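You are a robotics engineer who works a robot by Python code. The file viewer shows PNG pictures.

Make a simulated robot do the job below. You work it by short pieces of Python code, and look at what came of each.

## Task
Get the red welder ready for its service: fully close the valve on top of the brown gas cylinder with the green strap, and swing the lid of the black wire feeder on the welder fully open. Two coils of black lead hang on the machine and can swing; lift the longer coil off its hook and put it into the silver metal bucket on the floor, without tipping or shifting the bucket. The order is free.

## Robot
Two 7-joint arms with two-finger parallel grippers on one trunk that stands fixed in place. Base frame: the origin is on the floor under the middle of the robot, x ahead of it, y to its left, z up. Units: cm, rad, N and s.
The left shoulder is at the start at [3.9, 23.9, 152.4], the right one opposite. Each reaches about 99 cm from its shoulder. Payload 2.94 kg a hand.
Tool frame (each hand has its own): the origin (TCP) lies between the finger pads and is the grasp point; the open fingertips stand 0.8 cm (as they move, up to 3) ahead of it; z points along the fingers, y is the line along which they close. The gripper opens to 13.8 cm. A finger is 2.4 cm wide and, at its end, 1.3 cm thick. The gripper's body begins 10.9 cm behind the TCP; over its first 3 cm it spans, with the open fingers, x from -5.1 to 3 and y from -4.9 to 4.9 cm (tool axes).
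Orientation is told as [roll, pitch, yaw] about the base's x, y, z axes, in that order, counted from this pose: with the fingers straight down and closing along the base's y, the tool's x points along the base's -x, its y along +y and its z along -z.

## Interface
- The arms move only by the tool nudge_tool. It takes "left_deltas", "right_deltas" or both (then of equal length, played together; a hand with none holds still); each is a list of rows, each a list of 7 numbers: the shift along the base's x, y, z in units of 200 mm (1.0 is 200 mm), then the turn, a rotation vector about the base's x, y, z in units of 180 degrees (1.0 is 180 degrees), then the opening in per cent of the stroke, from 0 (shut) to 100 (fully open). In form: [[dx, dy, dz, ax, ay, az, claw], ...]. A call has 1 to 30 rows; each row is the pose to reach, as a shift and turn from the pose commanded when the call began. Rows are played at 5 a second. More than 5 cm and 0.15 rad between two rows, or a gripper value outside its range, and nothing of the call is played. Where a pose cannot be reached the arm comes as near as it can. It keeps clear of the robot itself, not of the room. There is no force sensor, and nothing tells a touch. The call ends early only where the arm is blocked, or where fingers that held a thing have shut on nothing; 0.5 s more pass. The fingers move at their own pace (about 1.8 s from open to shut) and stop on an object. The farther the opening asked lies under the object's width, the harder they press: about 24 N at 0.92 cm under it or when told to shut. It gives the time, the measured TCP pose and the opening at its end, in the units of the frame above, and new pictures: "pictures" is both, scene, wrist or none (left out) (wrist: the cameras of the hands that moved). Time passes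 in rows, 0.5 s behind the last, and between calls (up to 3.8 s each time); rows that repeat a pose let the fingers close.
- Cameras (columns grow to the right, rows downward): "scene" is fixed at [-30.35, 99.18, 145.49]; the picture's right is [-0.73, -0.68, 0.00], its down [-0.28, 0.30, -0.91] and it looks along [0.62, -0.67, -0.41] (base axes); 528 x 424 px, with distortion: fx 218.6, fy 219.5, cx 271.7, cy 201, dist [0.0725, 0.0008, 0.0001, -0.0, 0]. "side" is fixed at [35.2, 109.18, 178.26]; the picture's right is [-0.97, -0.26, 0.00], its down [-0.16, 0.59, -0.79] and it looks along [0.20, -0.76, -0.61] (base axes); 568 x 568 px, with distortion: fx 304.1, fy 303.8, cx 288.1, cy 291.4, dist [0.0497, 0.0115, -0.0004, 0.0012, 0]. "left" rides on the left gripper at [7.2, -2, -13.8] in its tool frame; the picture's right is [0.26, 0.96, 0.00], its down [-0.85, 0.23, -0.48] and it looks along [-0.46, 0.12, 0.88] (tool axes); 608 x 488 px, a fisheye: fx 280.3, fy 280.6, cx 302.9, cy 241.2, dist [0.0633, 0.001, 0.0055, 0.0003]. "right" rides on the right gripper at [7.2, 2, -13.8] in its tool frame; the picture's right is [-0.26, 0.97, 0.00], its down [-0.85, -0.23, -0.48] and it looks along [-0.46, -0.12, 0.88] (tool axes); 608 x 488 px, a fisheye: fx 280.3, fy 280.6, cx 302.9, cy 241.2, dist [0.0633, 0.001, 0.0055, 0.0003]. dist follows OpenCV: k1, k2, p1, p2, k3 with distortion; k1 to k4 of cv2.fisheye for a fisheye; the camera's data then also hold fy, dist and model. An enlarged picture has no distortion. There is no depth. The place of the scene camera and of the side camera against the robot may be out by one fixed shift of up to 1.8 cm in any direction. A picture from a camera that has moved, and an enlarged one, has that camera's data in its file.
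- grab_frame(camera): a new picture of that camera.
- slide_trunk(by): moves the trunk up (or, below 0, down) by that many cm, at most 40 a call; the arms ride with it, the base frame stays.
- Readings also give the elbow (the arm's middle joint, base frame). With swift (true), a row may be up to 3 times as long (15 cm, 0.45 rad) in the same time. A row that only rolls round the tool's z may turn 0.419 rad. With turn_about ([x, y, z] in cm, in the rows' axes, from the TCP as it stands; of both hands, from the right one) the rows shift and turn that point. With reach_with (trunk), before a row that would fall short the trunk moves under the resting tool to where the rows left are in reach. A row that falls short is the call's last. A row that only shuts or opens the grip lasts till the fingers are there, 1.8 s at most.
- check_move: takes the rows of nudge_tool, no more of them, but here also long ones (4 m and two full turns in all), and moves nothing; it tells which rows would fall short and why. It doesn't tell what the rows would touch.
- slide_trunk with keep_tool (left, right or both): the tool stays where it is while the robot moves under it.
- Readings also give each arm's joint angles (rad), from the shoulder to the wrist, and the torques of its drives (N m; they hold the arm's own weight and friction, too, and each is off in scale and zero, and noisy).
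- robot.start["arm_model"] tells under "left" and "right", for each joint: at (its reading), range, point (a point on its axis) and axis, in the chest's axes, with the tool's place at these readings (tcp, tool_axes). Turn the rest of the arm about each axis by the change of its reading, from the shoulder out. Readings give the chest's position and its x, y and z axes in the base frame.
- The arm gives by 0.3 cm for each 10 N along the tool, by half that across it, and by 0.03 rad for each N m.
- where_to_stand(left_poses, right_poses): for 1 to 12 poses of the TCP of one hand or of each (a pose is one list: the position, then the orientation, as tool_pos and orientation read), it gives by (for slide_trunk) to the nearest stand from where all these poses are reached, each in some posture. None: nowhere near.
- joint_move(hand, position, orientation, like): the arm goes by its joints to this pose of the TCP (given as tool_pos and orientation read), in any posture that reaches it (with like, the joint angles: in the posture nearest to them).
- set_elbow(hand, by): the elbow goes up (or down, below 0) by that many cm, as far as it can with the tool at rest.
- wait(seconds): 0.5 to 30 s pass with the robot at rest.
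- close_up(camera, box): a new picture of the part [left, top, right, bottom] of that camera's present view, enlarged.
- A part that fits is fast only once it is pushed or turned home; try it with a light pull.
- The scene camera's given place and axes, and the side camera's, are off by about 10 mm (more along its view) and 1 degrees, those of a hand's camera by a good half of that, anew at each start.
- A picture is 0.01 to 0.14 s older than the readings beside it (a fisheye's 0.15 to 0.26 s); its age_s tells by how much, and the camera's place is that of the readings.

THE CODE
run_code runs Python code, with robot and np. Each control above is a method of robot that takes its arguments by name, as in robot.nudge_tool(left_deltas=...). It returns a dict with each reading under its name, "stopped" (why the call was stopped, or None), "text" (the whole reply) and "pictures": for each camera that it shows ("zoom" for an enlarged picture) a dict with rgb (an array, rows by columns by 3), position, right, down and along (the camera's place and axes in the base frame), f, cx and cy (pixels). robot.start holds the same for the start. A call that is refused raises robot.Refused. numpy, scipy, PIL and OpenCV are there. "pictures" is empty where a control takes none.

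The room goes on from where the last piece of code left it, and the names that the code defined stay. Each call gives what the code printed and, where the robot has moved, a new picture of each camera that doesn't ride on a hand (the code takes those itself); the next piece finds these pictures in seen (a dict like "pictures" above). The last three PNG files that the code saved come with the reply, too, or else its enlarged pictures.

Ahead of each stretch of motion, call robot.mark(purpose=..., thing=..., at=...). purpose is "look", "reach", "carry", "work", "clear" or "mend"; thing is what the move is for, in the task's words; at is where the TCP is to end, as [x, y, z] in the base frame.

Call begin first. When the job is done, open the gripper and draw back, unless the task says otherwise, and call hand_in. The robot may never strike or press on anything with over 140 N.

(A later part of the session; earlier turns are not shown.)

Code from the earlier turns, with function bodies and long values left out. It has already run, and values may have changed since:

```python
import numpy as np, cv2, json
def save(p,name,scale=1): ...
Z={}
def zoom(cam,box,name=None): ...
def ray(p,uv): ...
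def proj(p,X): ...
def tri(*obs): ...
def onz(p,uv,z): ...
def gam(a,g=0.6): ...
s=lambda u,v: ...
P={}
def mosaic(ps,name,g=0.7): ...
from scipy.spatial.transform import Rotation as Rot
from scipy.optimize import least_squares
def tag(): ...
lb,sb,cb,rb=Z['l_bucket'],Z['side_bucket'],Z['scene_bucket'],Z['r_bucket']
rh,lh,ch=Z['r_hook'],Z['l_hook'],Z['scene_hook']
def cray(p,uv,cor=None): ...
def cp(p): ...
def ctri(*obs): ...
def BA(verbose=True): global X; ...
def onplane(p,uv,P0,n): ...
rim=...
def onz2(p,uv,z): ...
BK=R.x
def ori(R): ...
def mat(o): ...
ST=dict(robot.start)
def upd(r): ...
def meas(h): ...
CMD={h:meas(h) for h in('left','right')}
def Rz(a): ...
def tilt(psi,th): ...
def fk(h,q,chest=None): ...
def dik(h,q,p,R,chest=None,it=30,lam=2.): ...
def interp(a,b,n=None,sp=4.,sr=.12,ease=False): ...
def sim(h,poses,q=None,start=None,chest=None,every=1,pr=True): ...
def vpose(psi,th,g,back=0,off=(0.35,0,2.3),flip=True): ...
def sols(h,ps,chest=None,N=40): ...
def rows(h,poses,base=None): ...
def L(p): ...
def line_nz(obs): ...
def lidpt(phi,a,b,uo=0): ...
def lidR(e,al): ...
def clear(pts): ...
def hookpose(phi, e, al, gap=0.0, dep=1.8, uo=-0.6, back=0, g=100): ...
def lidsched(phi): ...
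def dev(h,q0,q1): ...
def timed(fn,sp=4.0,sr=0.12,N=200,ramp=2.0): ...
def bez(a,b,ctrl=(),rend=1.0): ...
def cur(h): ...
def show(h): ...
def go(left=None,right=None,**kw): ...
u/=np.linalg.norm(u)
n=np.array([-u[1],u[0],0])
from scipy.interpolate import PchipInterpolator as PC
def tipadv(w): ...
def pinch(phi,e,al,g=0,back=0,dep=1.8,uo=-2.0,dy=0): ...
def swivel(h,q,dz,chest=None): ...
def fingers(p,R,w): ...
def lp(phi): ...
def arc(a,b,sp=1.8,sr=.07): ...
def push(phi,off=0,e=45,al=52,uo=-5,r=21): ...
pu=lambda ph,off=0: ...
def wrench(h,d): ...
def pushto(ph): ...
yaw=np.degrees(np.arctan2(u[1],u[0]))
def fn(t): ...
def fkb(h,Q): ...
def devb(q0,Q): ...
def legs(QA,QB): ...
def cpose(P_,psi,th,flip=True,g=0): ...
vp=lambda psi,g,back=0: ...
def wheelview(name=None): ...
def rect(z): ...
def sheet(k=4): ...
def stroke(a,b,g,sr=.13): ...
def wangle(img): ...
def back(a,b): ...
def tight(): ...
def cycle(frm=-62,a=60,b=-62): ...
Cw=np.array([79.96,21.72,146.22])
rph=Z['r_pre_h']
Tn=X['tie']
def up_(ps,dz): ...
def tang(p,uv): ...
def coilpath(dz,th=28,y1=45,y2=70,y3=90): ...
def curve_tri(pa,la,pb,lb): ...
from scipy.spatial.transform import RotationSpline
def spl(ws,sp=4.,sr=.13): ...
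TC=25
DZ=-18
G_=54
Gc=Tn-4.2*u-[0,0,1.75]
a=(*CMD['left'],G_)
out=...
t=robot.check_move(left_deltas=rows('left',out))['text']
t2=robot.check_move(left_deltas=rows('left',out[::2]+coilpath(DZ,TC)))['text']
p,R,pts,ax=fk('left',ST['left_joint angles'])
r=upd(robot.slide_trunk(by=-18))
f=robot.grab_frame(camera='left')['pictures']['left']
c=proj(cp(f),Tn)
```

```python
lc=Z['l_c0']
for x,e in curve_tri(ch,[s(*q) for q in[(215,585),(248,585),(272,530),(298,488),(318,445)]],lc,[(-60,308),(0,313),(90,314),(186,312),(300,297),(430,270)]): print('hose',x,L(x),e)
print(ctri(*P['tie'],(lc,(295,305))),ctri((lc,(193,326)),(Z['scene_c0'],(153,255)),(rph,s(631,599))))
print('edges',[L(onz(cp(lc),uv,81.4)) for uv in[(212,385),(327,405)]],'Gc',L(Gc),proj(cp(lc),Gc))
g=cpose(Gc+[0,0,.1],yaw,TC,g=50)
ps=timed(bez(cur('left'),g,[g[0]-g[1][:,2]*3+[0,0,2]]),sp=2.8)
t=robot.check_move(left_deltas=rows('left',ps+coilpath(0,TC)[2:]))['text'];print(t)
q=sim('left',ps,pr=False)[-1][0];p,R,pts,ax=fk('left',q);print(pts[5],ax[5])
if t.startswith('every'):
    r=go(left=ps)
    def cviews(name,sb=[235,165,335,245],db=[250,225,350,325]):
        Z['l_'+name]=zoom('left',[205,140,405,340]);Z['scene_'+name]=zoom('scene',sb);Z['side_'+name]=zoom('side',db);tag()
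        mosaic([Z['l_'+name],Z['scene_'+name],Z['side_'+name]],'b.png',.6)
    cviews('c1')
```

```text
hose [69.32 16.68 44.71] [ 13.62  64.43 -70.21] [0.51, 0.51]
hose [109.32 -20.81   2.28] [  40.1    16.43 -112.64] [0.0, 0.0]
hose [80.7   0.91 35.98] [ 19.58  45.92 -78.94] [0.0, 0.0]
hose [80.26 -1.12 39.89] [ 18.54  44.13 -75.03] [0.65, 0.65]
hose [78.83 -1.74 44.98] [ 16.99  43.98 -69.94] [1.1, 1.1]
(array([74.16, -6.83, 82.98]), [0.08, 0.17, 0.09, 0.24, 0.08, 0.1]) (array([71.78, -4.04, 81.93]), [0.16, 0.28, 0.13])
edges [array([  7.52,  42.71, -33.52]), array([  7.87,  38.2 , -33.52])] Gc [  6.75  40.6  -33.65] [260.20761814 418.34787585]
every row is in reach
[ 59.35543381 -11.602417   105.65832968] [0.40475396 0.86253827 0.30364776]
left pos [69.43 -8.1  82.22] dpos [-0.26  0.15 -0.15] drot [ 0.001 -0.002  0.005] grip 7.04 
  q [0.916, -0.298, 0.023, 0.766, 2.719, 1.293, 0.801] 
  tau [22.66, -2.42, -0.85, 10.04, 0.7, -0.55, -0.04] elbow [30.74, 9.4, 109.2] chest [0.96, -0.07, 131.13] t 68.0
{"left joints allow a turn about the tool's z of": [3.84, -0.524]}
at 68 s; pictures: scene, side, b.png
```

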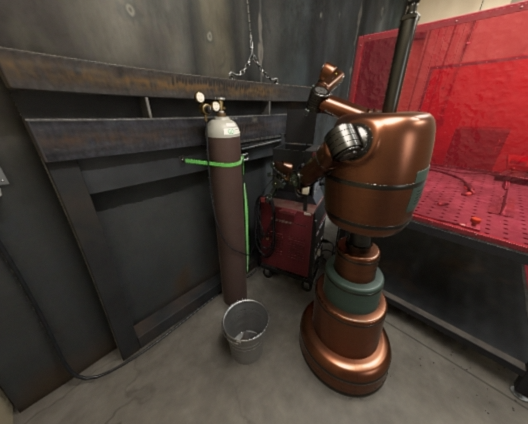

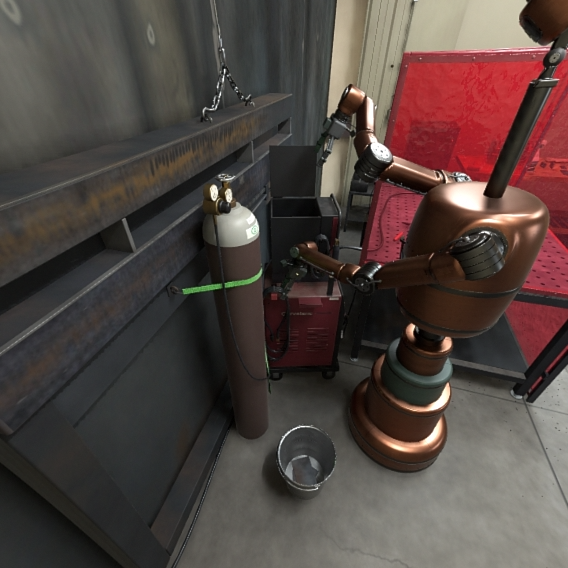

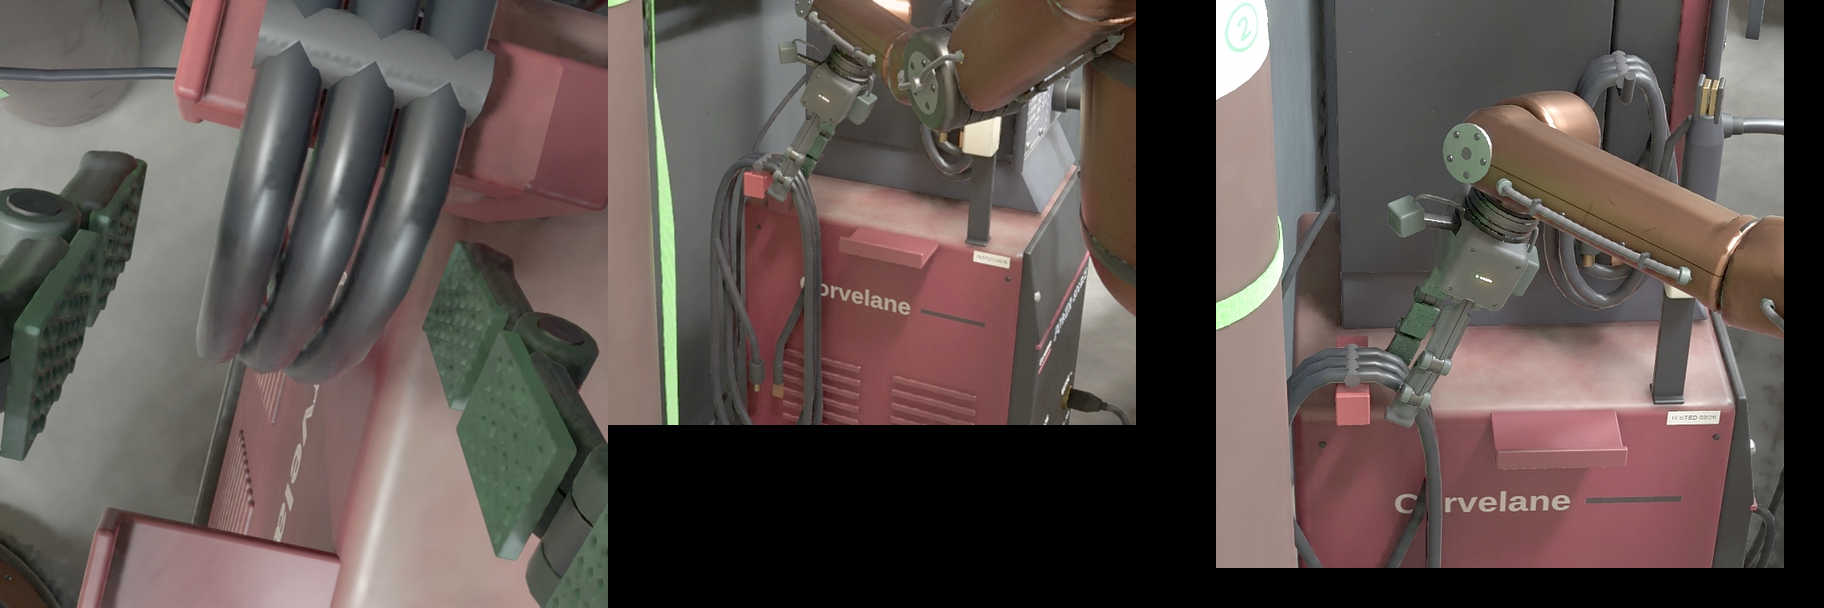

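```python
p,R,_=cur('left');p=p-0.42*n+0.65*u+[0,0,.3]
r=go(left=[(p,R,42),(p,R,15)]);GP=meas('left');tauG=np.array(ST['left_joint torques'])
Z['l_c2']=zoom('left',[205,140,405,340])
if 3.2<ST['left_grip_width']<5.2:
    robot.mark(purpose='carry',thing='longer coil of black lead',at=[44,41,57])
    r=go(left=timed(bez(cur('left'),(p+[0,0,3.4]+0.5*n,R,15)),sp=1.2));cviews('c3',[225,180,325,260],[240,265,345,370]);print(np.array(ST['left_joint torques'])-tauG)
    tag();mosaic([Z['l_c2'],Z['l_c3']],'a.png',.6)
```

```text
left pos [70.12 -8.27 82.41] dpos [-0.32  0.18 -0.26] drot [0.004 0.003 0.006] grip 4.21 
  q [0.962, -0.298, 0.049, 0.703, 2.714, 1.274, 0.813] 
  tau [24.67, -3.45, -0.03, 11.41, 0.7, -1.27, 0.09] elbow [31.39, 8.99, 110.7] chest [0.94, -0.06, 131.13] t 69.0
{"left joints allow a turn about the tool's z of": [3.84, -0.698]}
left pos [70.15 -7.82 85.81] dpos [-0.13  0.16 -0.26] drot [0.001 0.006 0.005] grip 4.21 
  q [0.93, -0.3, 0.038, 0.85, 2.726, 1.386, 0.757] 
  tau [31.73, -4.52, -1.41, 18.36, 0.21, -1.79, 0.11] elbow [30.64, 9.14, 109.85] chest [1.08, -0.06, 131.2] t 71.4
{"left joints allow a turn about the tool's z of": [3.84, -0.524]}
[ 7.06 -1.07 -1.38  6.95 -0.49 -0.52  0.02]
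at 71 s; pictures: scene, side, b.png, a.png
```

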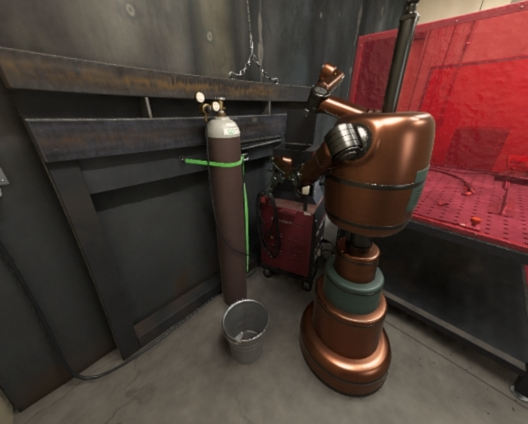

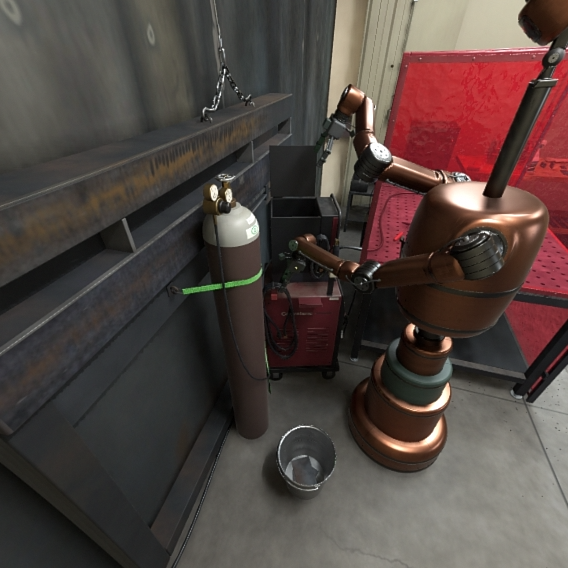

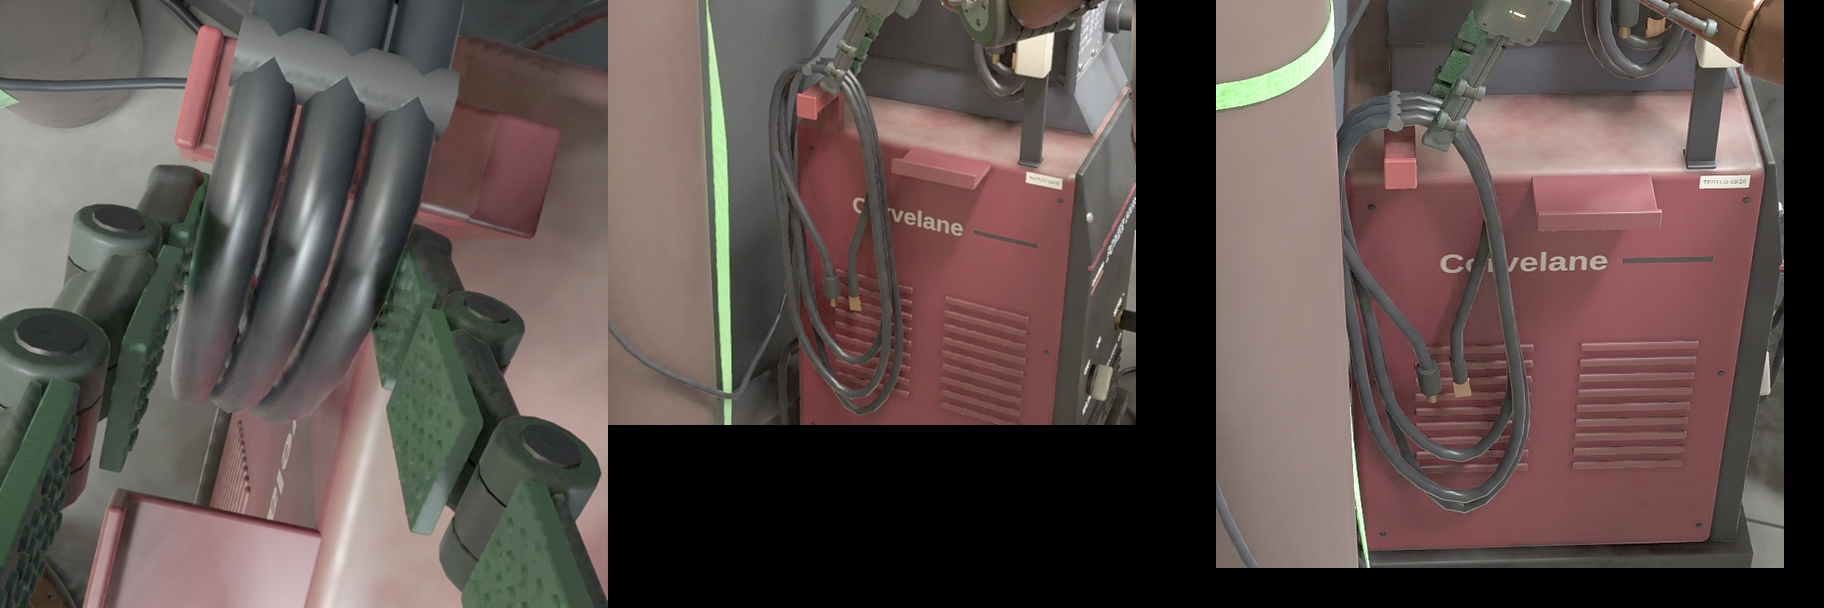

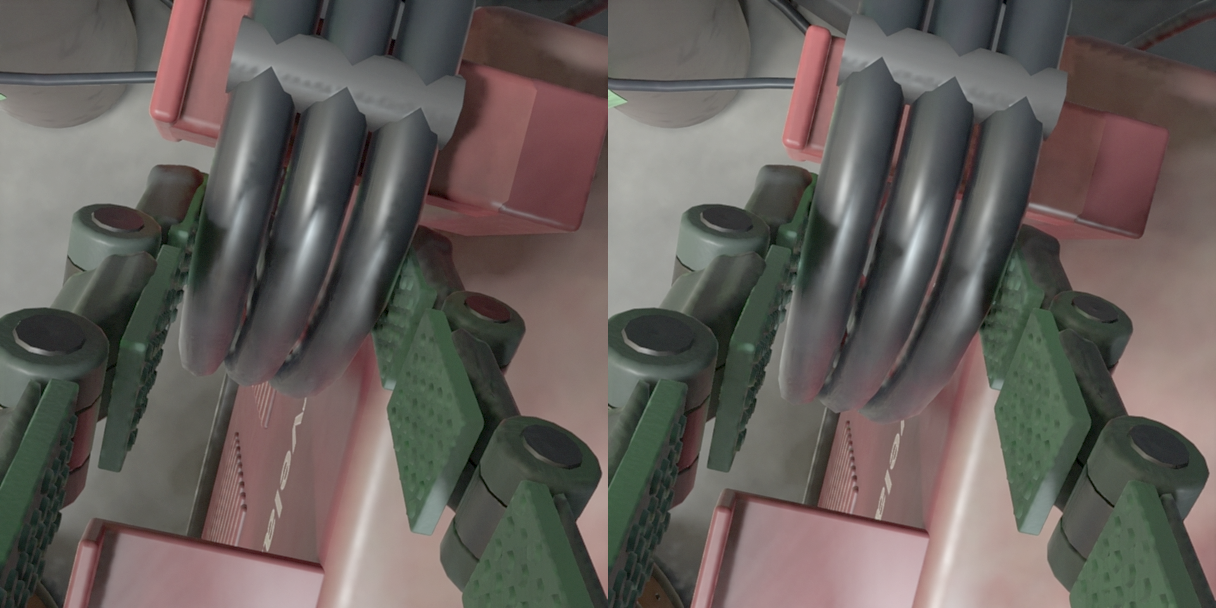

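```python
c3,s3=Z['scene_c3'],Z['side_c3']
pl,Rl=meas('left');Gp=pl+1.1*Rl[:,2]
for nm,a_,b_ in(('foot',(253,411),(247,508)),('outer',(246,392),(250,498)),('mid',(247,360),(245,456)),('tie end',(199,73),(179,124)),('lug',(246,303),(246,389))):
    x=ctri((c3,a_),(s3,b_));print(nm,x,(L(x[0])-L(Gp)).round(1))
print('foot on inner plane',(L(onplane(c3,(253,415),Gp-1.45*n,n))-L(Gp)).round(1),(L(onplane(s3,(247,513),Gp-1.45*n,n))-L(Gp)).round(1))
R_=least_squares(lambda x:np.array([np.linalg.norm(onz2(cp(p),uv,x[2])[:2]-x[:2])-x[3] for p,l in rim.values() for uv in l]),BK);BK=R_.x;print('bucket',BK,[X[k].round(1) for k in('p1','p2','p3','p4')])
G0=CMD['left'][0]+1.1*CMD['left'][1][:,2]
def lean(pose,piv,axis,deg):
    Q=Rot.from_rotvec(np.array(axis)*np.radians(deg)).as_matrix();return piv+Q@(pose[0]-piv),Q@pose[1],pose[2]
def carry(psi):
    uu=Rz(psi)[:,0];nn=Rz(psi)[:,1];E=np.array([BK[0],BK[1],89.])+2*uu+2*nn
    return [cur('left'),cpose(G0+6.8*n-0.5*u+[0,0,.8],yaw+1,TC,g=15),cpose([57,7,87.5],yaw+(psi-yaw)*.36,TC,g=15),cpose([50,25,89],yaw+(psi-yaw)*.72,TC,g=15),cpose(E,psi,TC,g=15)],E,uu,nn
for psi in(50,65,80,95):
    ws,E,uu,nn=carry(psi);dn=cpose(E-[0,0,31],psi,TC,g=15);ln=lean(dn,np.array([BK[0],BK[1],2.5]),-uu,15);ln=(ln[0]-5*uu,ln[1],15)
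    print(psi,ln[0].round(),robot.check_move(left_deltas=rows('left',ws[1:]+[dn,ln,(ln[0]-ln[1][:,2]*6+[0,0,6],ln[1],60)]))['text'])
```

```text
foot (array([ 68.57, -10.68,  26.17]), [0.25, 0.25]) [ -2.8  -2.2 -58.6]
outer (array([67.3 , -7.41, 32.3 ]), [0.37, 0.37]) [ -3.    1.3 -52.5]
mid (array([68.4 , -8.92, 37.1 ]), [0.22, 0.22]) [ -2.5  -0.5 -47.7]
tie end (array([74.01, -4.72, 84.96]), [0.14, 0.14]) [4.2 1.8 0.1]
lug (array([68.36, -8.63, 47.86]), [0.04, 0.04]) [ -2.4  -0.2 -37. ]
foot on inner plane [ -3.4  -1.5 -58.4] [ -2.7  -1.5 -58.9]
bucket [43.66886836 40.76493815 26.21951365 13.7212031 ] [array([43.8, 30.9,  1.3]), array([52.2, 36. ,  1.2]), array([36.1, 43.6,  2.5]), array([44.4, 48.7,  2.5])]
50 [29. 49. 57.] left hand would fall short: row 5, 6, 7 (row 5: the arm would meet the robot's body; short by 30.4 cm and 0.0 rad; another posture of the arm reaches the last pose; with reach_with the robot looks for a place from which the rows are in reach)
65 [27. 45. 57.] left hand would fall short: row 6, 7 (row 6: the arm would meet the robot's body; short by 12.6 cm and 0.227 rad; another posture of the arm reaches the last pose; with reach_with the robot looks for a place from which the rows are in reach)
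80 [27. 40. 57.] left hand would fall short: row 6, 7 (row 6: the arm would meet the robot's body; short by 5.1 cm and 0.087 rad; another posture of the arm reaches the last pose; with reach_with the robot looks for a place from which the rows are in reach)
95 [27. 36. 57.] left hand would fall short: row 3, 4, 5 (row 3: the arm would meet the robot's body; short by 6.9 cm and 0.175 rad; another posture of the arm reaches the last pose; with reach_with the robot looks for a place from which the rows are in reach)
at 71 s; pictures: scene, side
```

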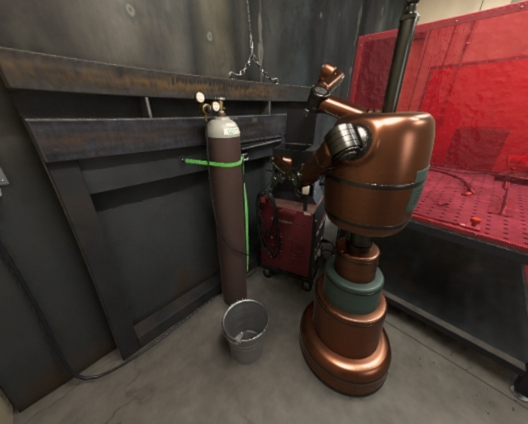

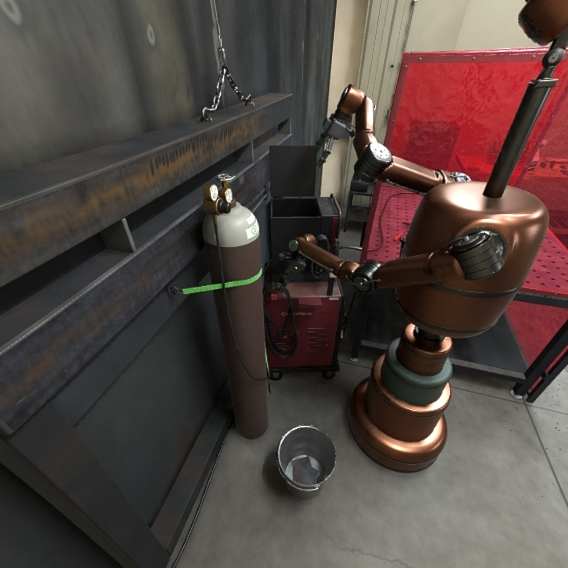

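```python
BC=np.array([BK[0],BK[1],0.])
def carry(psi,f):
    uu=Rz(psi)[:,0];nn=Rz(psi)[:,1];E=BC+[0,0,90.5]+2.5*uu+(1.7+f)*nn
    return [cur('left'),cpose(G0+6.8*n-0.5*u+[0,0,.8],yaw+1,TC,g=15),cpose([58,7,87.5],38,TC,g=15),cpose([53,25,90.5],min(62,psi-15),TC,g=15),cpose(E,psi,TC,g=15)],E,uu,nn
for sg,f,deg in((1,1.5,12),(-1,-3.5,14.5)):
  for psi in(75,90,105,120):
    ws,E,uu,nn=carry(psi,f);dn=cpose(E-[0,0,29.5],psi,TC,g=15);ln=lean(dn,BC+f*nn+[0,0,2.5],-uu*sg,deg);ln=(ln[0]-5.5*uu,ln[1],15)
    ps=timed(spl(ws),sp=6,sr=.2)+[dn,ln,(ln[0]-ln[1][:,2]*6+[0,0,6],ln[1],60)]
    o=sim('left',ps,pr=False);p,R,pts,ax=fk('left',o[-2][0])
    print(sg,psi,ln[0].round(),pts[5].round(),ax[5].round(2),o[-2][0].round(1),robot.check_move(left_deltas=rows('left',ps))['text'][:140],len(ps))
```

```text
1 75 [28. 41. 60.] [15. 29. 81.] [-0.16  0.9   0.4 ] [-0.6  0.   0.1  1.8  2.8  1.   1.2] left hand would fall short: row 15, 16 (row 15: the arm would meet the robot's body; short by 7.8 cm and 0.122 rad; another posture of the a 16
1 90 [28. 37. 60.] [23. 26. 83.] [-0.52  0.81  0.27] [-0.4 -0.4  0.5  1.8  2.7  0.9  1.1] left hand would fall short: row 10, 11, 12, 13 (row 10: the arm would meet the robot's body; short by 3.1 cm and 0.07 rad; another posture o 16
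1 105 [30. 33. 60.] [28. 22. 83.] [-0.35  0.84  0.41] [-0.3 -0.4  0.4  1.7  2.5  1.1  1.5] left hand would fall short: row 9, 10, 11, 12, 13, 14, 15 (row 9: the arm would meet the robot's body; short by 2.2 cm and 0.07 rad; another 16
1 120 [32. 30. 60.] [33. 18. 83.] [-0.24  0.86  0.46] [-0.2 -0.4  0.3  1.6  2.4  1.3  1.9] left hand would fall short: row 9, 10, 11, 12, 13, 14, 15 (row 9: the arm would meet the robot's body; short by 3.3 cm and 0.14 rad; another 17
-1 75 [59. 33. 61.] [60. 22. 84.] [0.03 0.88 0.47] [ 0.9 -0.1  1.4  0.5  1.6  1.1  1.3] left hand would fall short: row 14 (row 14: the arm is stretched; short by 1.6 cm and 0.035 rad; another posture of the arm reaches the last 15
-1 90 [60. 37. 61.] [61. 27. 85.] [0.09 0.9  0.42] [0.9 0.2 1.4 0.2 1.5 1.2 1.6] left hand would fall short: row 14, 15 (row 14: the arm is stretched; short by 4.8 cm and 0.087 rad; another posture of the arm reaches the  15
-1 105 [61. 42. 61.] [61. 33. 86.] [-0.03  0.92  0.39] [0.9 0.2 1.5 0.2 1.5 1.2 1.7] left hand would fall short: row 10, 11, 12, 13, 15, 16 (row 10: the arm would meet the robot's body; short by 3.9 cm and 0.14 rad; the last  16
-1 120 [60. 46. 61.] [61. 38. 87.] [-0.34  0.83  0.43] [0.9 0.1 1.7 0.6 1.6 1.3 1.6] left hand would fall short: row 9, 10, 11, 12, 13, 14, 15, 16, 17 (row 9: the arm would meet the robot's body; short by 2.0 cm and 0.07 rad; 17
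at 71 s; pictures: scene, side
```

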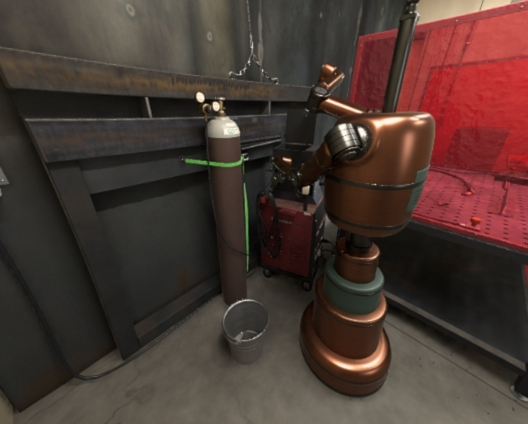

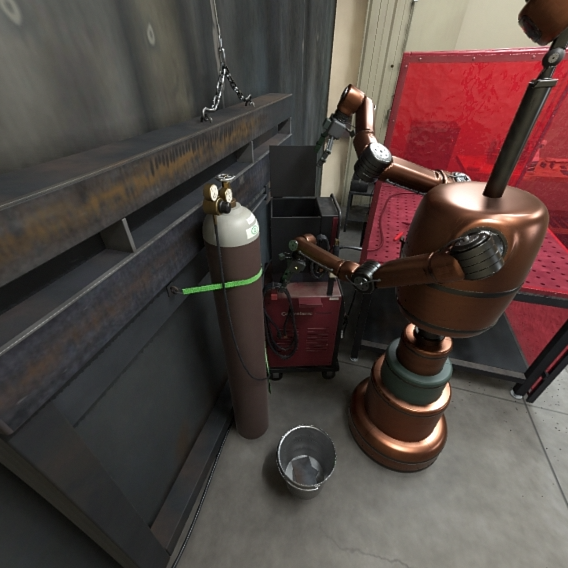

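```python
PSI=76
ws,E,uu,nn=carry(PSI,-3.3)
ps=timed(spl(ws),sp=2.9,sr=.1,ramp=5)
dn=cpose(E-[0,0,29.5],PSI,TC,g=15);piv=BC-3.3*nn+[0,0,2.5]
ln=lean(lean(dn,piv+[0,0,6],-nn,7),piv,uu,14.5)
t=robot.check_move(left_deltas=rows('left',ps))['text'];print(len(ps),t)
print(ln[0],robot.check_move(left_deltas=rows('left',ps[::2]+[ps[-1],dn,ln,(ln[0]-ln[1][:,2]*6+[0,0,6],ln[1],60)]))['text'])
print([(L(p[0])-L(CMD['left'][0])).round(1).tolist() for p in ps[:9]])
if t.startswith('every') and len(ps)<=30:
    robot.mark(purpose='carry',thing='longer coil of black lead',at=ln[0].tolist())
    r=go(left=ps)
    def bviews(name,sb=[170,190,330,370],db=[220,290,390,510]):
        Z['l_'+name]=zoom('left',[165,100,445,380]);Z['scene_'+name]=zoom('scene',sb);Z['side_'+name]=zoom('side',db);tag()
        mosaic([Z['l_'+name],Z['scene_'+name],Z['side_'+name]],'b.png',.7)
    bviews('b0')
```

```text
26 every row is in reach
[58.60303221 32.40399484 60.38152875] left hand would fall short: row 16 (row 16: the arm is stretched; short by 2.0 cm and 0.035 rad; another posture of the arm reaches the last pose; with reach_with the robot looks for a place from which the rows are in reach)
[[0.1, 0.5, 0.1], [0.1, 1.4, 0.2], [0.1, 2.8, 0.3], [-0.1, 4.6, 0.5], [-0.5, 6.8, 0.8], [-1.7, 9.3, 1.1], [-3.4, 11.5, 1.5], [-5.2, 13.6, 1.8], [-6.7, 15.8, 2.1]]
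left pos [45.65 42.25 91.38] dpos [-0.06 -0.1  -0.12] drot [-0.01   0.003 -0.001] grip 4.21 
  q [0.291, -0.147, 0.543, 2.168, 2.531, 1.939, 0.536] 
  tau [18.08, 6.6, -4.72, 14.2, 0.21, -2.26, 0.02] elbow [15.25, 20.41, 95.88] chest [0.97, 0.12, 131.03] t 77.3
{"left joints allow a turn about the tool's z of": [3.665, 0.0]}
at 77 s; pictures: scene, side, b.png
```

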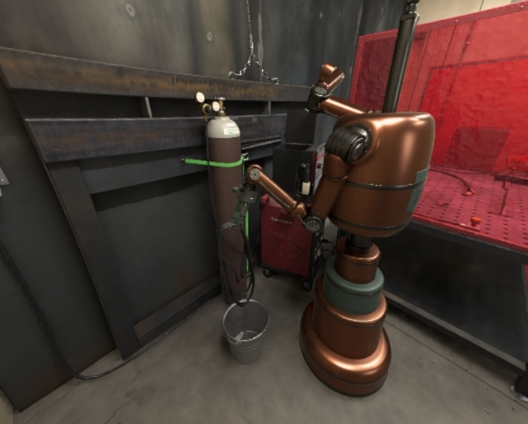

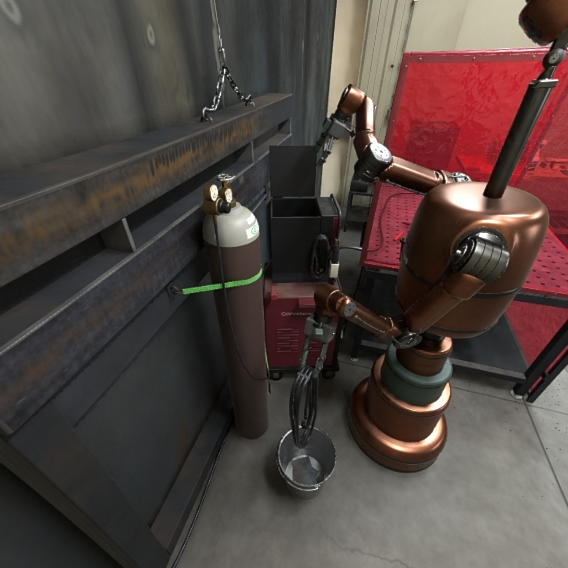

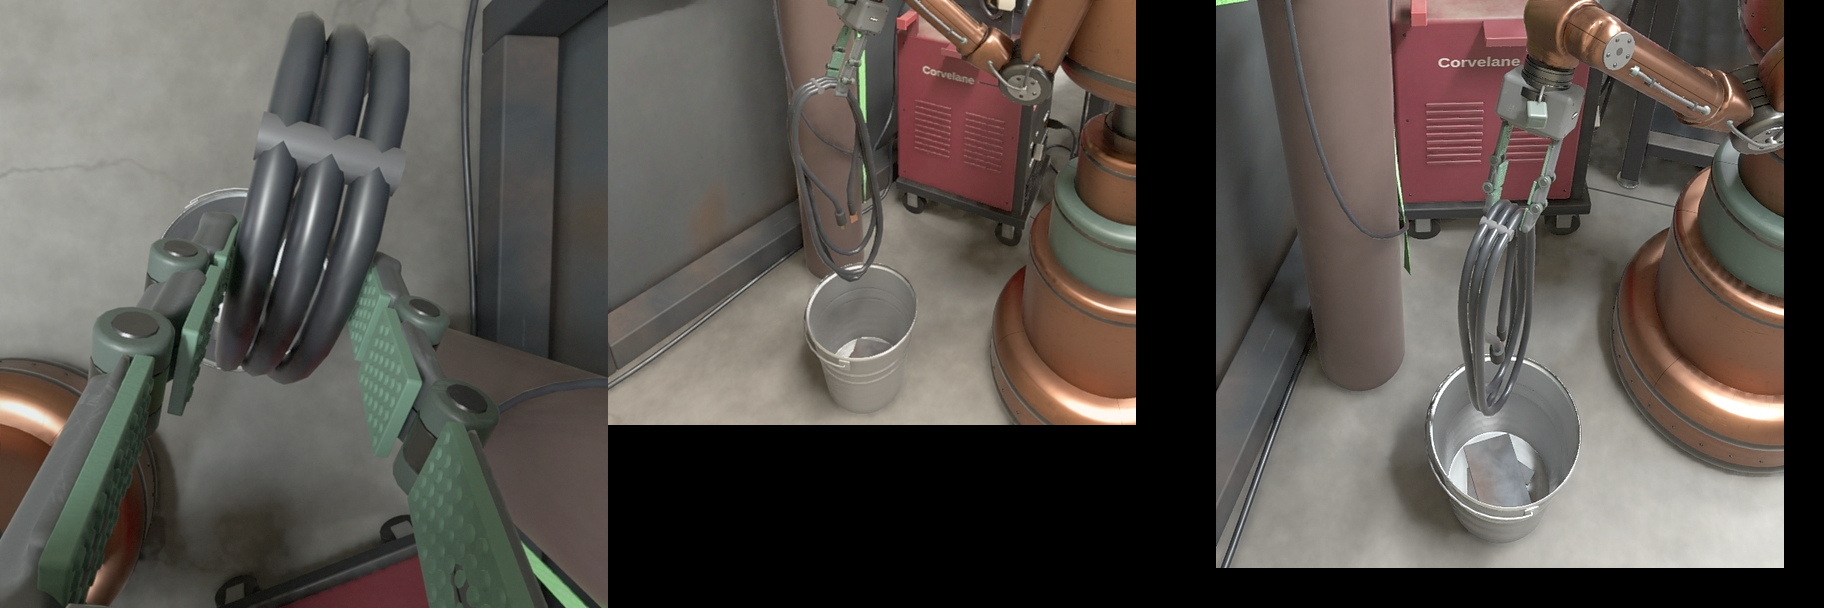

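```python
Z['scene_b1']=zoom('scene',[190,262,300,350]);Z['side_b1']=zoom('side',[258,400,352,494]);Z['scene_b2']=zoom('scene',[180,215,300,311]);tag()
mosaic([Z['scene_b1'],Z['side_b1'],Z['scene_b2']],'b.png',.7)
```

```text
at 77 s; pictures: b.png
```

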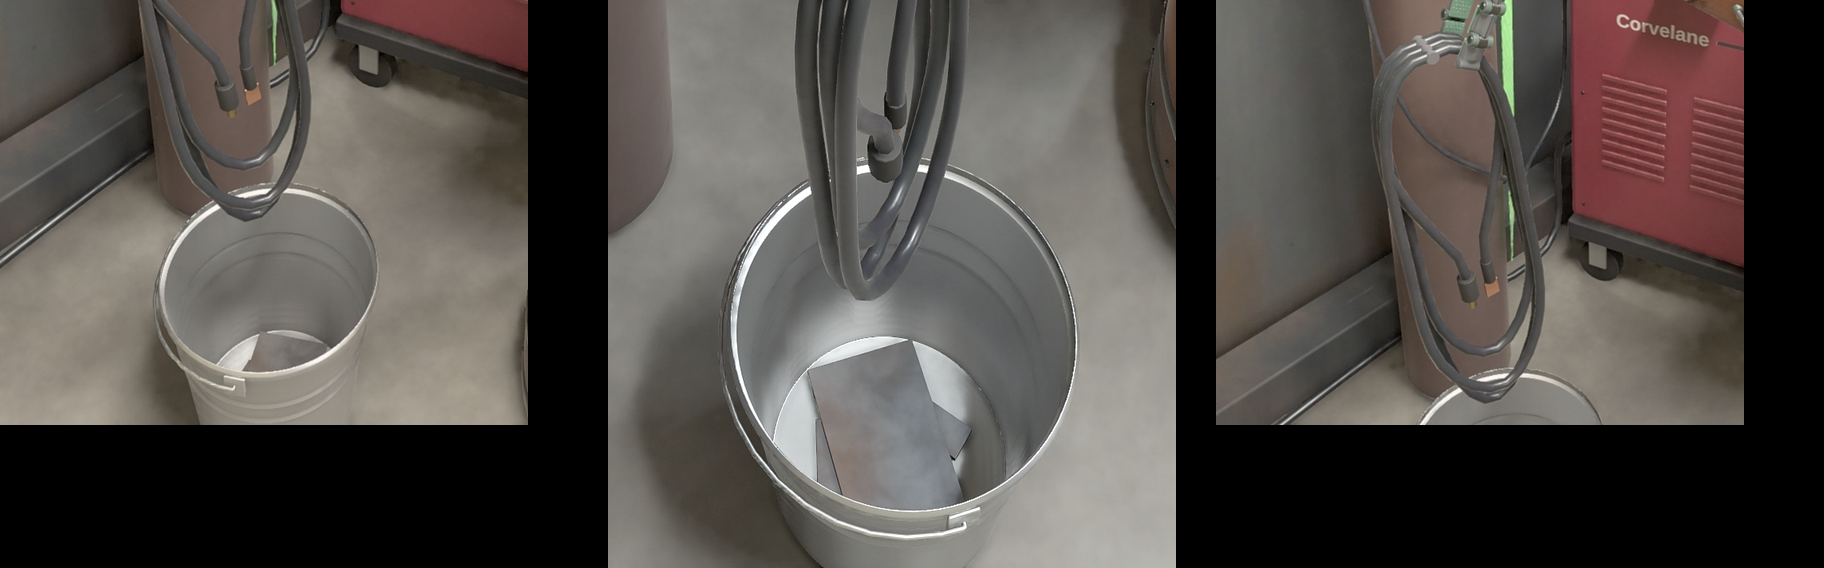

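```python
b1,s1,b2=Z['scene_b1'],Z['side_b1'],Z['scene_b2']
def Bf(p): return np.array([(p-BC)@uu,(p-BC)@nn,p[2]]).round(2)
pl,Rl=meas('left');Gp=pl+1.1*Rl[:,2];print('grip',Bf(Gp))
for nm,a_,b_ in(('plug',(227,96),(276,161)),('lug',(250,78),(288,110)),('foot',(248,216),(243,288)),('outer',(250,203),(264,289))):
    x=ctri((b1,a_),(s1,b_));print(nm,Bf(x[0]),x[1])
oc=[(172,100),(186,150),(207,180),(230,199),(250,203),(272,193),(291,167),(302,135),(305,90),(298,30)]
os_=[(243,0),(238,100),(236,200),(240,260),(247,288),(257,294),(272,286),(290,262),(312,220),(332,170),(348,110),(356,40),(357,0)]
for x,e in curve_tri(b1,oc[:4],s1,os_[:7])+curve_tri(b1,oc[4:],s1,os_[5:]): print('outer',Bf(x),e)
inn=[(129,300),(140,395),(185,462),(260,503),(330,508),(405,475),(455,400),(462,320),(430,240),(370,185),(190,205),(150,255)]
rr_=np.array([Bf(onz(cp(s1),uv,BK[2]-.4)) for uv in inn]);R_=least_squares(lambda x:np.linalg.norm(rr_[:,:2]-x[:2],axis=1)-x[2],[0,0,13]);print('inner rim',R_.x)
bot=np.array([Bf(onz(cp(lb),s(*uv),.6)) for uv in[(359,490),(659,490),(505,325),(510,660),(400,375),(615,610)]]);R_=least_squares(lambda x:np.linalg.norm(bot[:,:2]-x[:2],axis=1)-x[2],[0,0,10]);print('bottom',R_.x)
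print([Bf(X[k]) for k in('p1','p2','p3','p4')])
```

```text
grip [ 2.37 -1.56 90.38]
plug [ 3.6  -1.24 55.58] [0.22, 0.22]
lug [ 0.15 -2.11 55.93] [0.13, 0.13]
foot [ 1.27 -3.91 31.62] [0.85, 0.85]
outer [ 2.17 -1.67 36.25] [1.2, 1.2]
outer [10.02 -1.03 58.71] [0.02, 0.02]
outer [ 8.89 -1.11 50.6 ] [0.01, 0.01]
outer [ 6.34 -1.99 43.59] [0.0, 0.0]
outer [ 2.88 -3.73 36.7 ] [0.01, 0.01]
outer [ 1.8  -0.23 38.68] [0.01, 0.01]
outer [-1.19 -0.25 38.5 ] [0.02, 0.02]
outer [-3.810e+00 -1.000e-02  4.154e+01] [0.0, 0.0]
outer [-5.41  0.09 45.98] [0.01, 0.01]
outer [-5.99  0.11 52.85] [0.0, 0.0]
outer [-5.32  0.08 62.22] [0.01, 0.01]
inner rim [ 0.22098552  0.24996422 13.21675737]
bottom [-0.18982053  0.09415106 10.19017797]
[array([-9.54, -2.47,  1.26]), array([-2.61, -9.41,  1.21]), array([0.95, 8.03, 2.52]), array([7.84, 1.22, 2.48])]
at 77 s; pictures: none, as the robot has not moved
```

```python
r=upd(robot.slide_trunk(by=-6));print(r['stopped'])
for h in('left','right'): CMD[h]=(CMD[h][0]+[0,0,-6],CMD[h][1]);show(h)
p,R,g=cur('left');dn=(p-[0,0,22.3]-0.6*uu,R,15)
piv=BC-3.1*nn+0.2*uu+[0,0,2.5]
ln=lean(lean((dn[0]-[0,0,1.2],R,15),piv+[0,0,0],-nn,5),piv,uu,14.5)
ps=timed(bez(cur('left'),dn),sp=2.8,ramp=3)
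t=robot.check_move(left_deltas=rows('left',ps+[ln,(ln[0]-ln[1][:,2]*6+[0,0,6],ln[1],60)]))['text'];print(t)
if t.startswith('every'):
    r=go(left=ps)
    def bviews(name,sb=[185,255,300,370],db=[225,365,360,505]):
        Z['l_'+name]=zoom('left',[165,100,445,380]);Z['scene_'+name]=zoom('scene',sb);Z['side_'+name]=zoom('side',db);tag()
        mosaic([Z['l_'+name],Z['scene_'+name],Z['side_'+name]],'b.png',.7)
    bviews('b3')
```

```text
None
left pos [45.54 42.33 85.39] dpos [-0.17 -0.02 -0.11] drot [-0.     0.    -0.002] grip 4.21 
  q [0.291, -0.148, 0.539, 2.19, 2.529, 1.936, 0.534] 
  tau [18.94, 6.81, -2.9, 14.44, 0.1, -2.09, -0.04] elbow [15.26, 19.97, 89.24] chest [1.71, 0.3, 125.04] t 78.7
right pos [ 62.   -38.02 132.87] dpos [ 0.   -0.02 -0.13] drot [ 0.    -0.001  0.001] grip 13.81 
  q [1.983, -0.084, 1.457, 1.848, 1.707, 1.906, 1.494] 
  tau [14.36, 9.2, -7.77, -1.45, 1.25, -0.38, 0.23] elbow [39.07, -8.68, 136.99] chest [1.71, 0.3, 125.04] t 78.7
every row is in reach
left pos [45.33 41.75 63.07] dpos [-0.24 -0.02 -0.13] drot [-0.002  0.004  0.001] grip 4.21 
  q [0.099, -0.112, 0.468, 1.691, 2.683, 1.407, 0.883] 
  tau [16.49, 5.89, -2.4, 16.68, 0.04, -1.54, 0.09] elbow [8.39, 21.85, 87.85] chest [1.78, -0.01, 125.03] t 81.5
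{"left joints allow a turn about the tool's z of": [4.014, 0.0]}
at 81 s; pictures: scene, side, b.png
```

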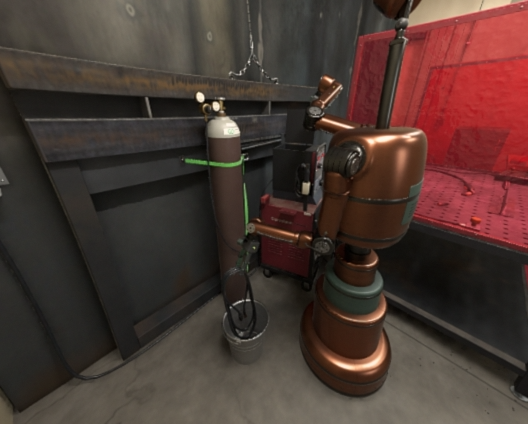

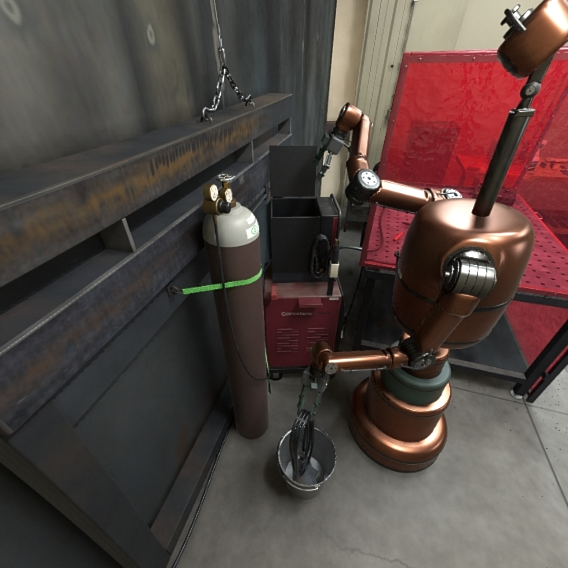

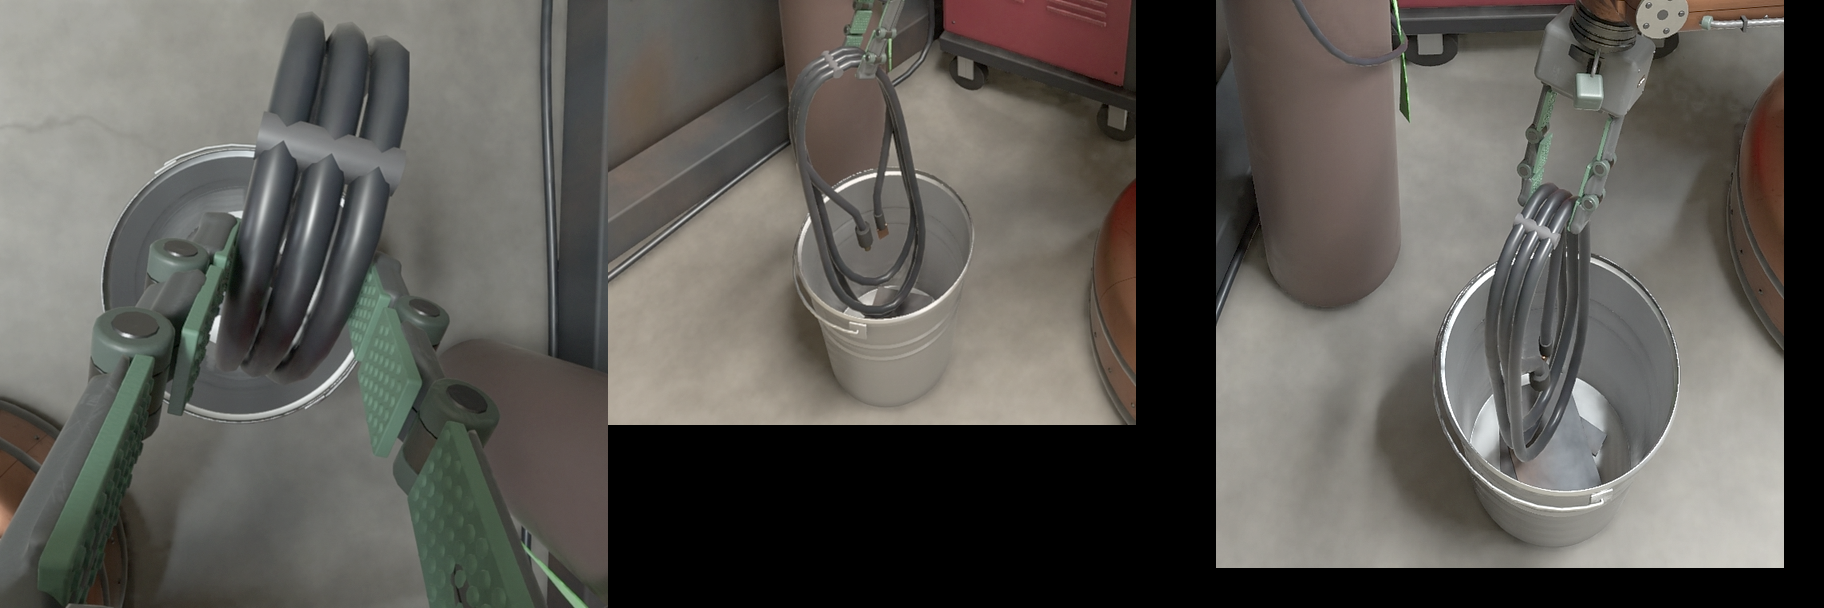

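```python
tauH=np.array(ST['left_joint torques'])
for d in(1.3,.6,.6):
    p,R,g=cur('left');r=go(left=timed(bez((p,R,g),(p-[0,0,d],R,g)),sp=1.2,ramp=1))
    dt=np.array(ST['left_joint torques'])-tauH;F=wrench('left',dt);print(dt,F)
    if dt[3]<-3.5: break
bviews('b4')
```

```text
left pos [45.53 41.76 61.72] dpos [-0.04 -0.01 -0.18] drot [-0.002  0.005 -0.001] grip 4.21 
  q [0.105, -0.112, 0.475, 1.649, 2.681, 1.374, 0.895] 
  tau [15.87, 6.42, -1.7, 17.41, 0.12, -1.55, -0.06] elbow [8.73, 21.81, 87.68] chest [1.8, -0.01, 125.03] t 82.6
{"left joints allow a turn about the tool's z of": [4.014, 0.0]}
[-0.62  0.53  0.7   0.73  0.08 -0.01 -0.15] [-0.8  0.4  1.2]
left pos [45.48 41.78 61.37] dpos [-0.09  0.01  0.07] drot [-0.002  0.003 -0.002] grip 4.21 
  q [0.105, -0.112, 0.476, 1.635, 2.679, 1.358, 0.901] 
  tau [14.16, 4.25, -2.27, 14.44, 0.17, -1.24, 0.16] elbow [8.73, 21.81, 87.68] chest [1.76, -0.05, 125.04] t 83.5
{"left joints allow a turn about the tool's z of": [4.014, 0.0]}
[-2.33 -1.64  0.13 -2.24  0.13  0.3   0.07] [ 0.4 -0.2 -5.6]
left pos [45.49 41.73 61.37] dpos [-0.08 -0.04  0.67] drot [-0.001  0.005 -0.001] grip 4.21 
  q [0.106, -0.112, 0.478, 1.632, 2.677, 1.356, 0.901] 
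  tau [10.21, 1.98, -1.98, 9.41, 0.67, -0.58, 0.03] elbow [8.47, 22.04, 88.03] chest [1.68, 0.1, 125.12] t 84.2
{"left joints allow a turn about the tool's z of": [4.189, 0.0]}
[-6.28 -3.91  0.42 -7.27  0.63  0.96 -0.06] [  2.1  -0.3 -17.9]
at 84 s; pictures: scene, side, b.png
```

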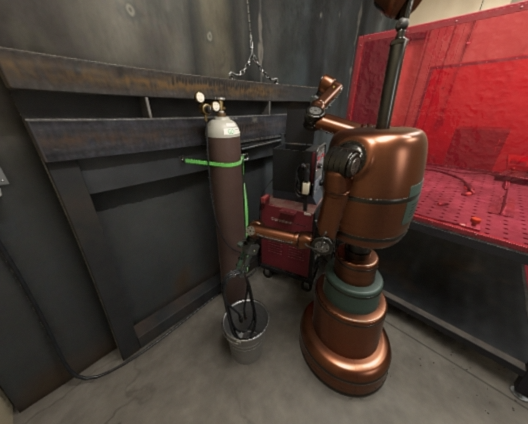

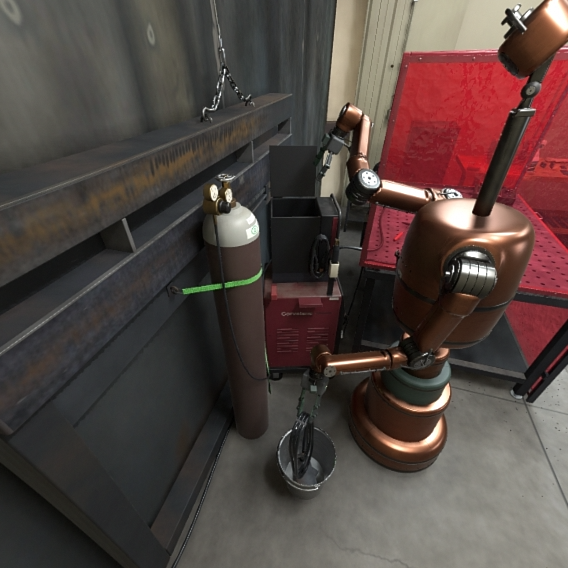

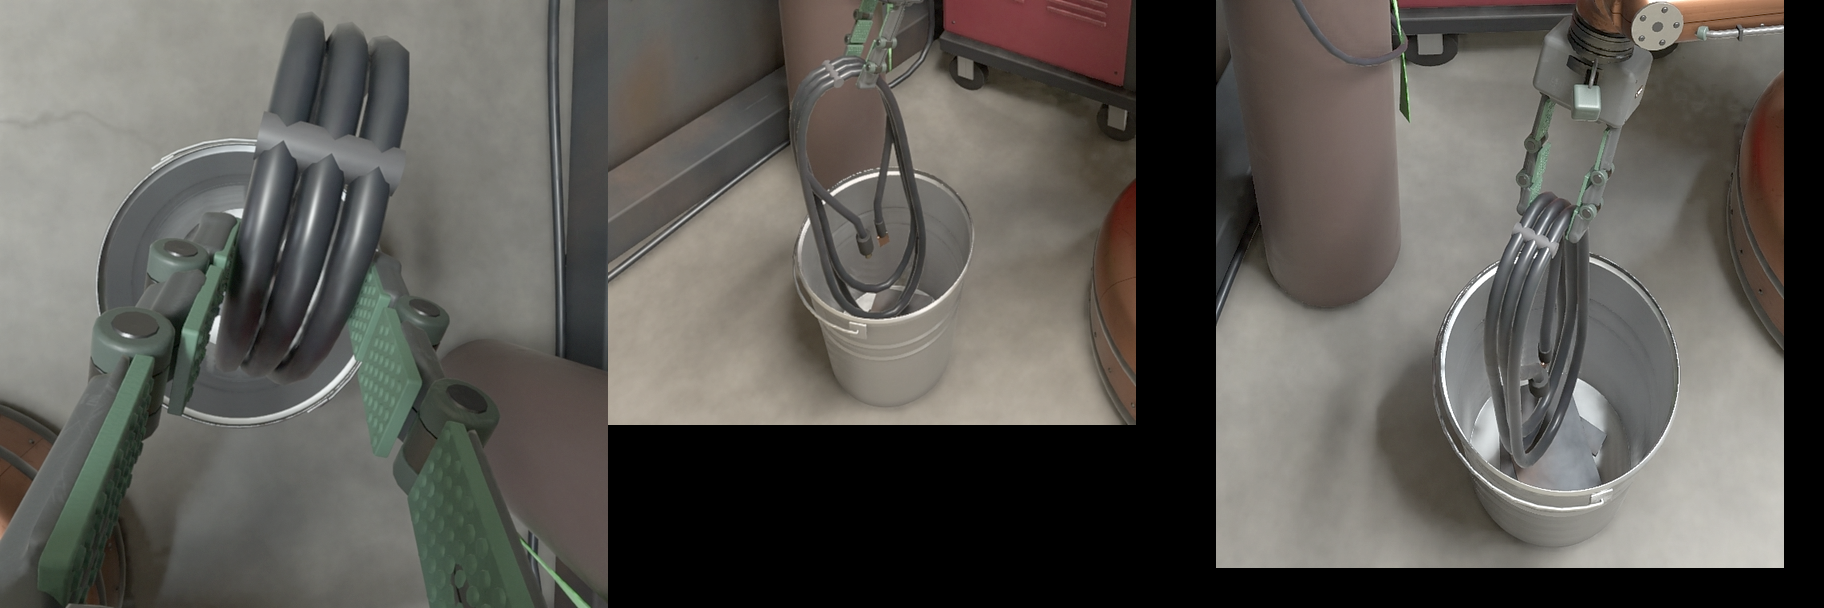

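```python
a=cur('left');piv=BC-3.1*nn+0.2*uu+[0,0,2.3]
def fl(t,deg=13.0):
    return lean(lean((a[0]+[0,0,.3*min(1,3*t)],a[1],15),piv,-nn,5.3*t),piv,uu,deg*t)
ps=timed(fl,sp=2.0,sr=.06,ramp=2)
o=sim('left',ps,pr=False);p,R,pts,ax=fk('left',o[-1][0]);cam=p+R@[7.2,-2,-13.8]
print(p,pts[5],ax[5],cam,[np.linalg.norm((x-Cw)[:2]).round(1) for x in(p,pts[5],pts[5]+10*ax[5],pts[5]-5.5*ax[5],cam)])
t=robot.check_move(left_deltas=rows('left',ps))['text'];print(t)
if t.startswith('every') and np.linalg.norm((cam-Cw)[:2])>15:
    r=go(left=ps);bviews('b5');print(wrench('left',np.array(ST['left_joint torques'])-tauH))
    Z['side_b6']=zoom('side',[260,415,355,510]);Z['scene_b6']=zoom('scene',[200,292,294,368]);tag();mosaic([Z['side_b6'],Z['scene_b6']],'a.png')
```

```text
[57.07457922 33.3082049  59.69675936] [58.77749059 19.51598002 81.31543441] [-0.0223222   0.8421123   0.53884005] [58.39671002 32.20970812 75.29567883] [np.float64(25.7), np.float64(21.3), np.float64(22.3), np.float64(22.1), np.float64(24.0)]
every row is in reach
left pos [57.22 33.21 60.03] dpos [ 0.15 -0.1   0.33] drot [0.014 0.003 0.002] grip 4.21 
  q [0.595, -0.082, 0.443, 0.923, 2.302, 1.417, 1.229] 
  tau [15.86, 1.69, -1.06, 6.83, 0.35, 0.41, 0.12] elbow [25.42, 20.83, 93.99] chest [1.69, 0.08, 125.11] t 86.7
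{"left joints allow a turn about the tool's z of": [4.363, -1.92]}
[-6.8 -3.4 -6.5]
at 87 s; pictures: scene, side, b.png, a.png
```

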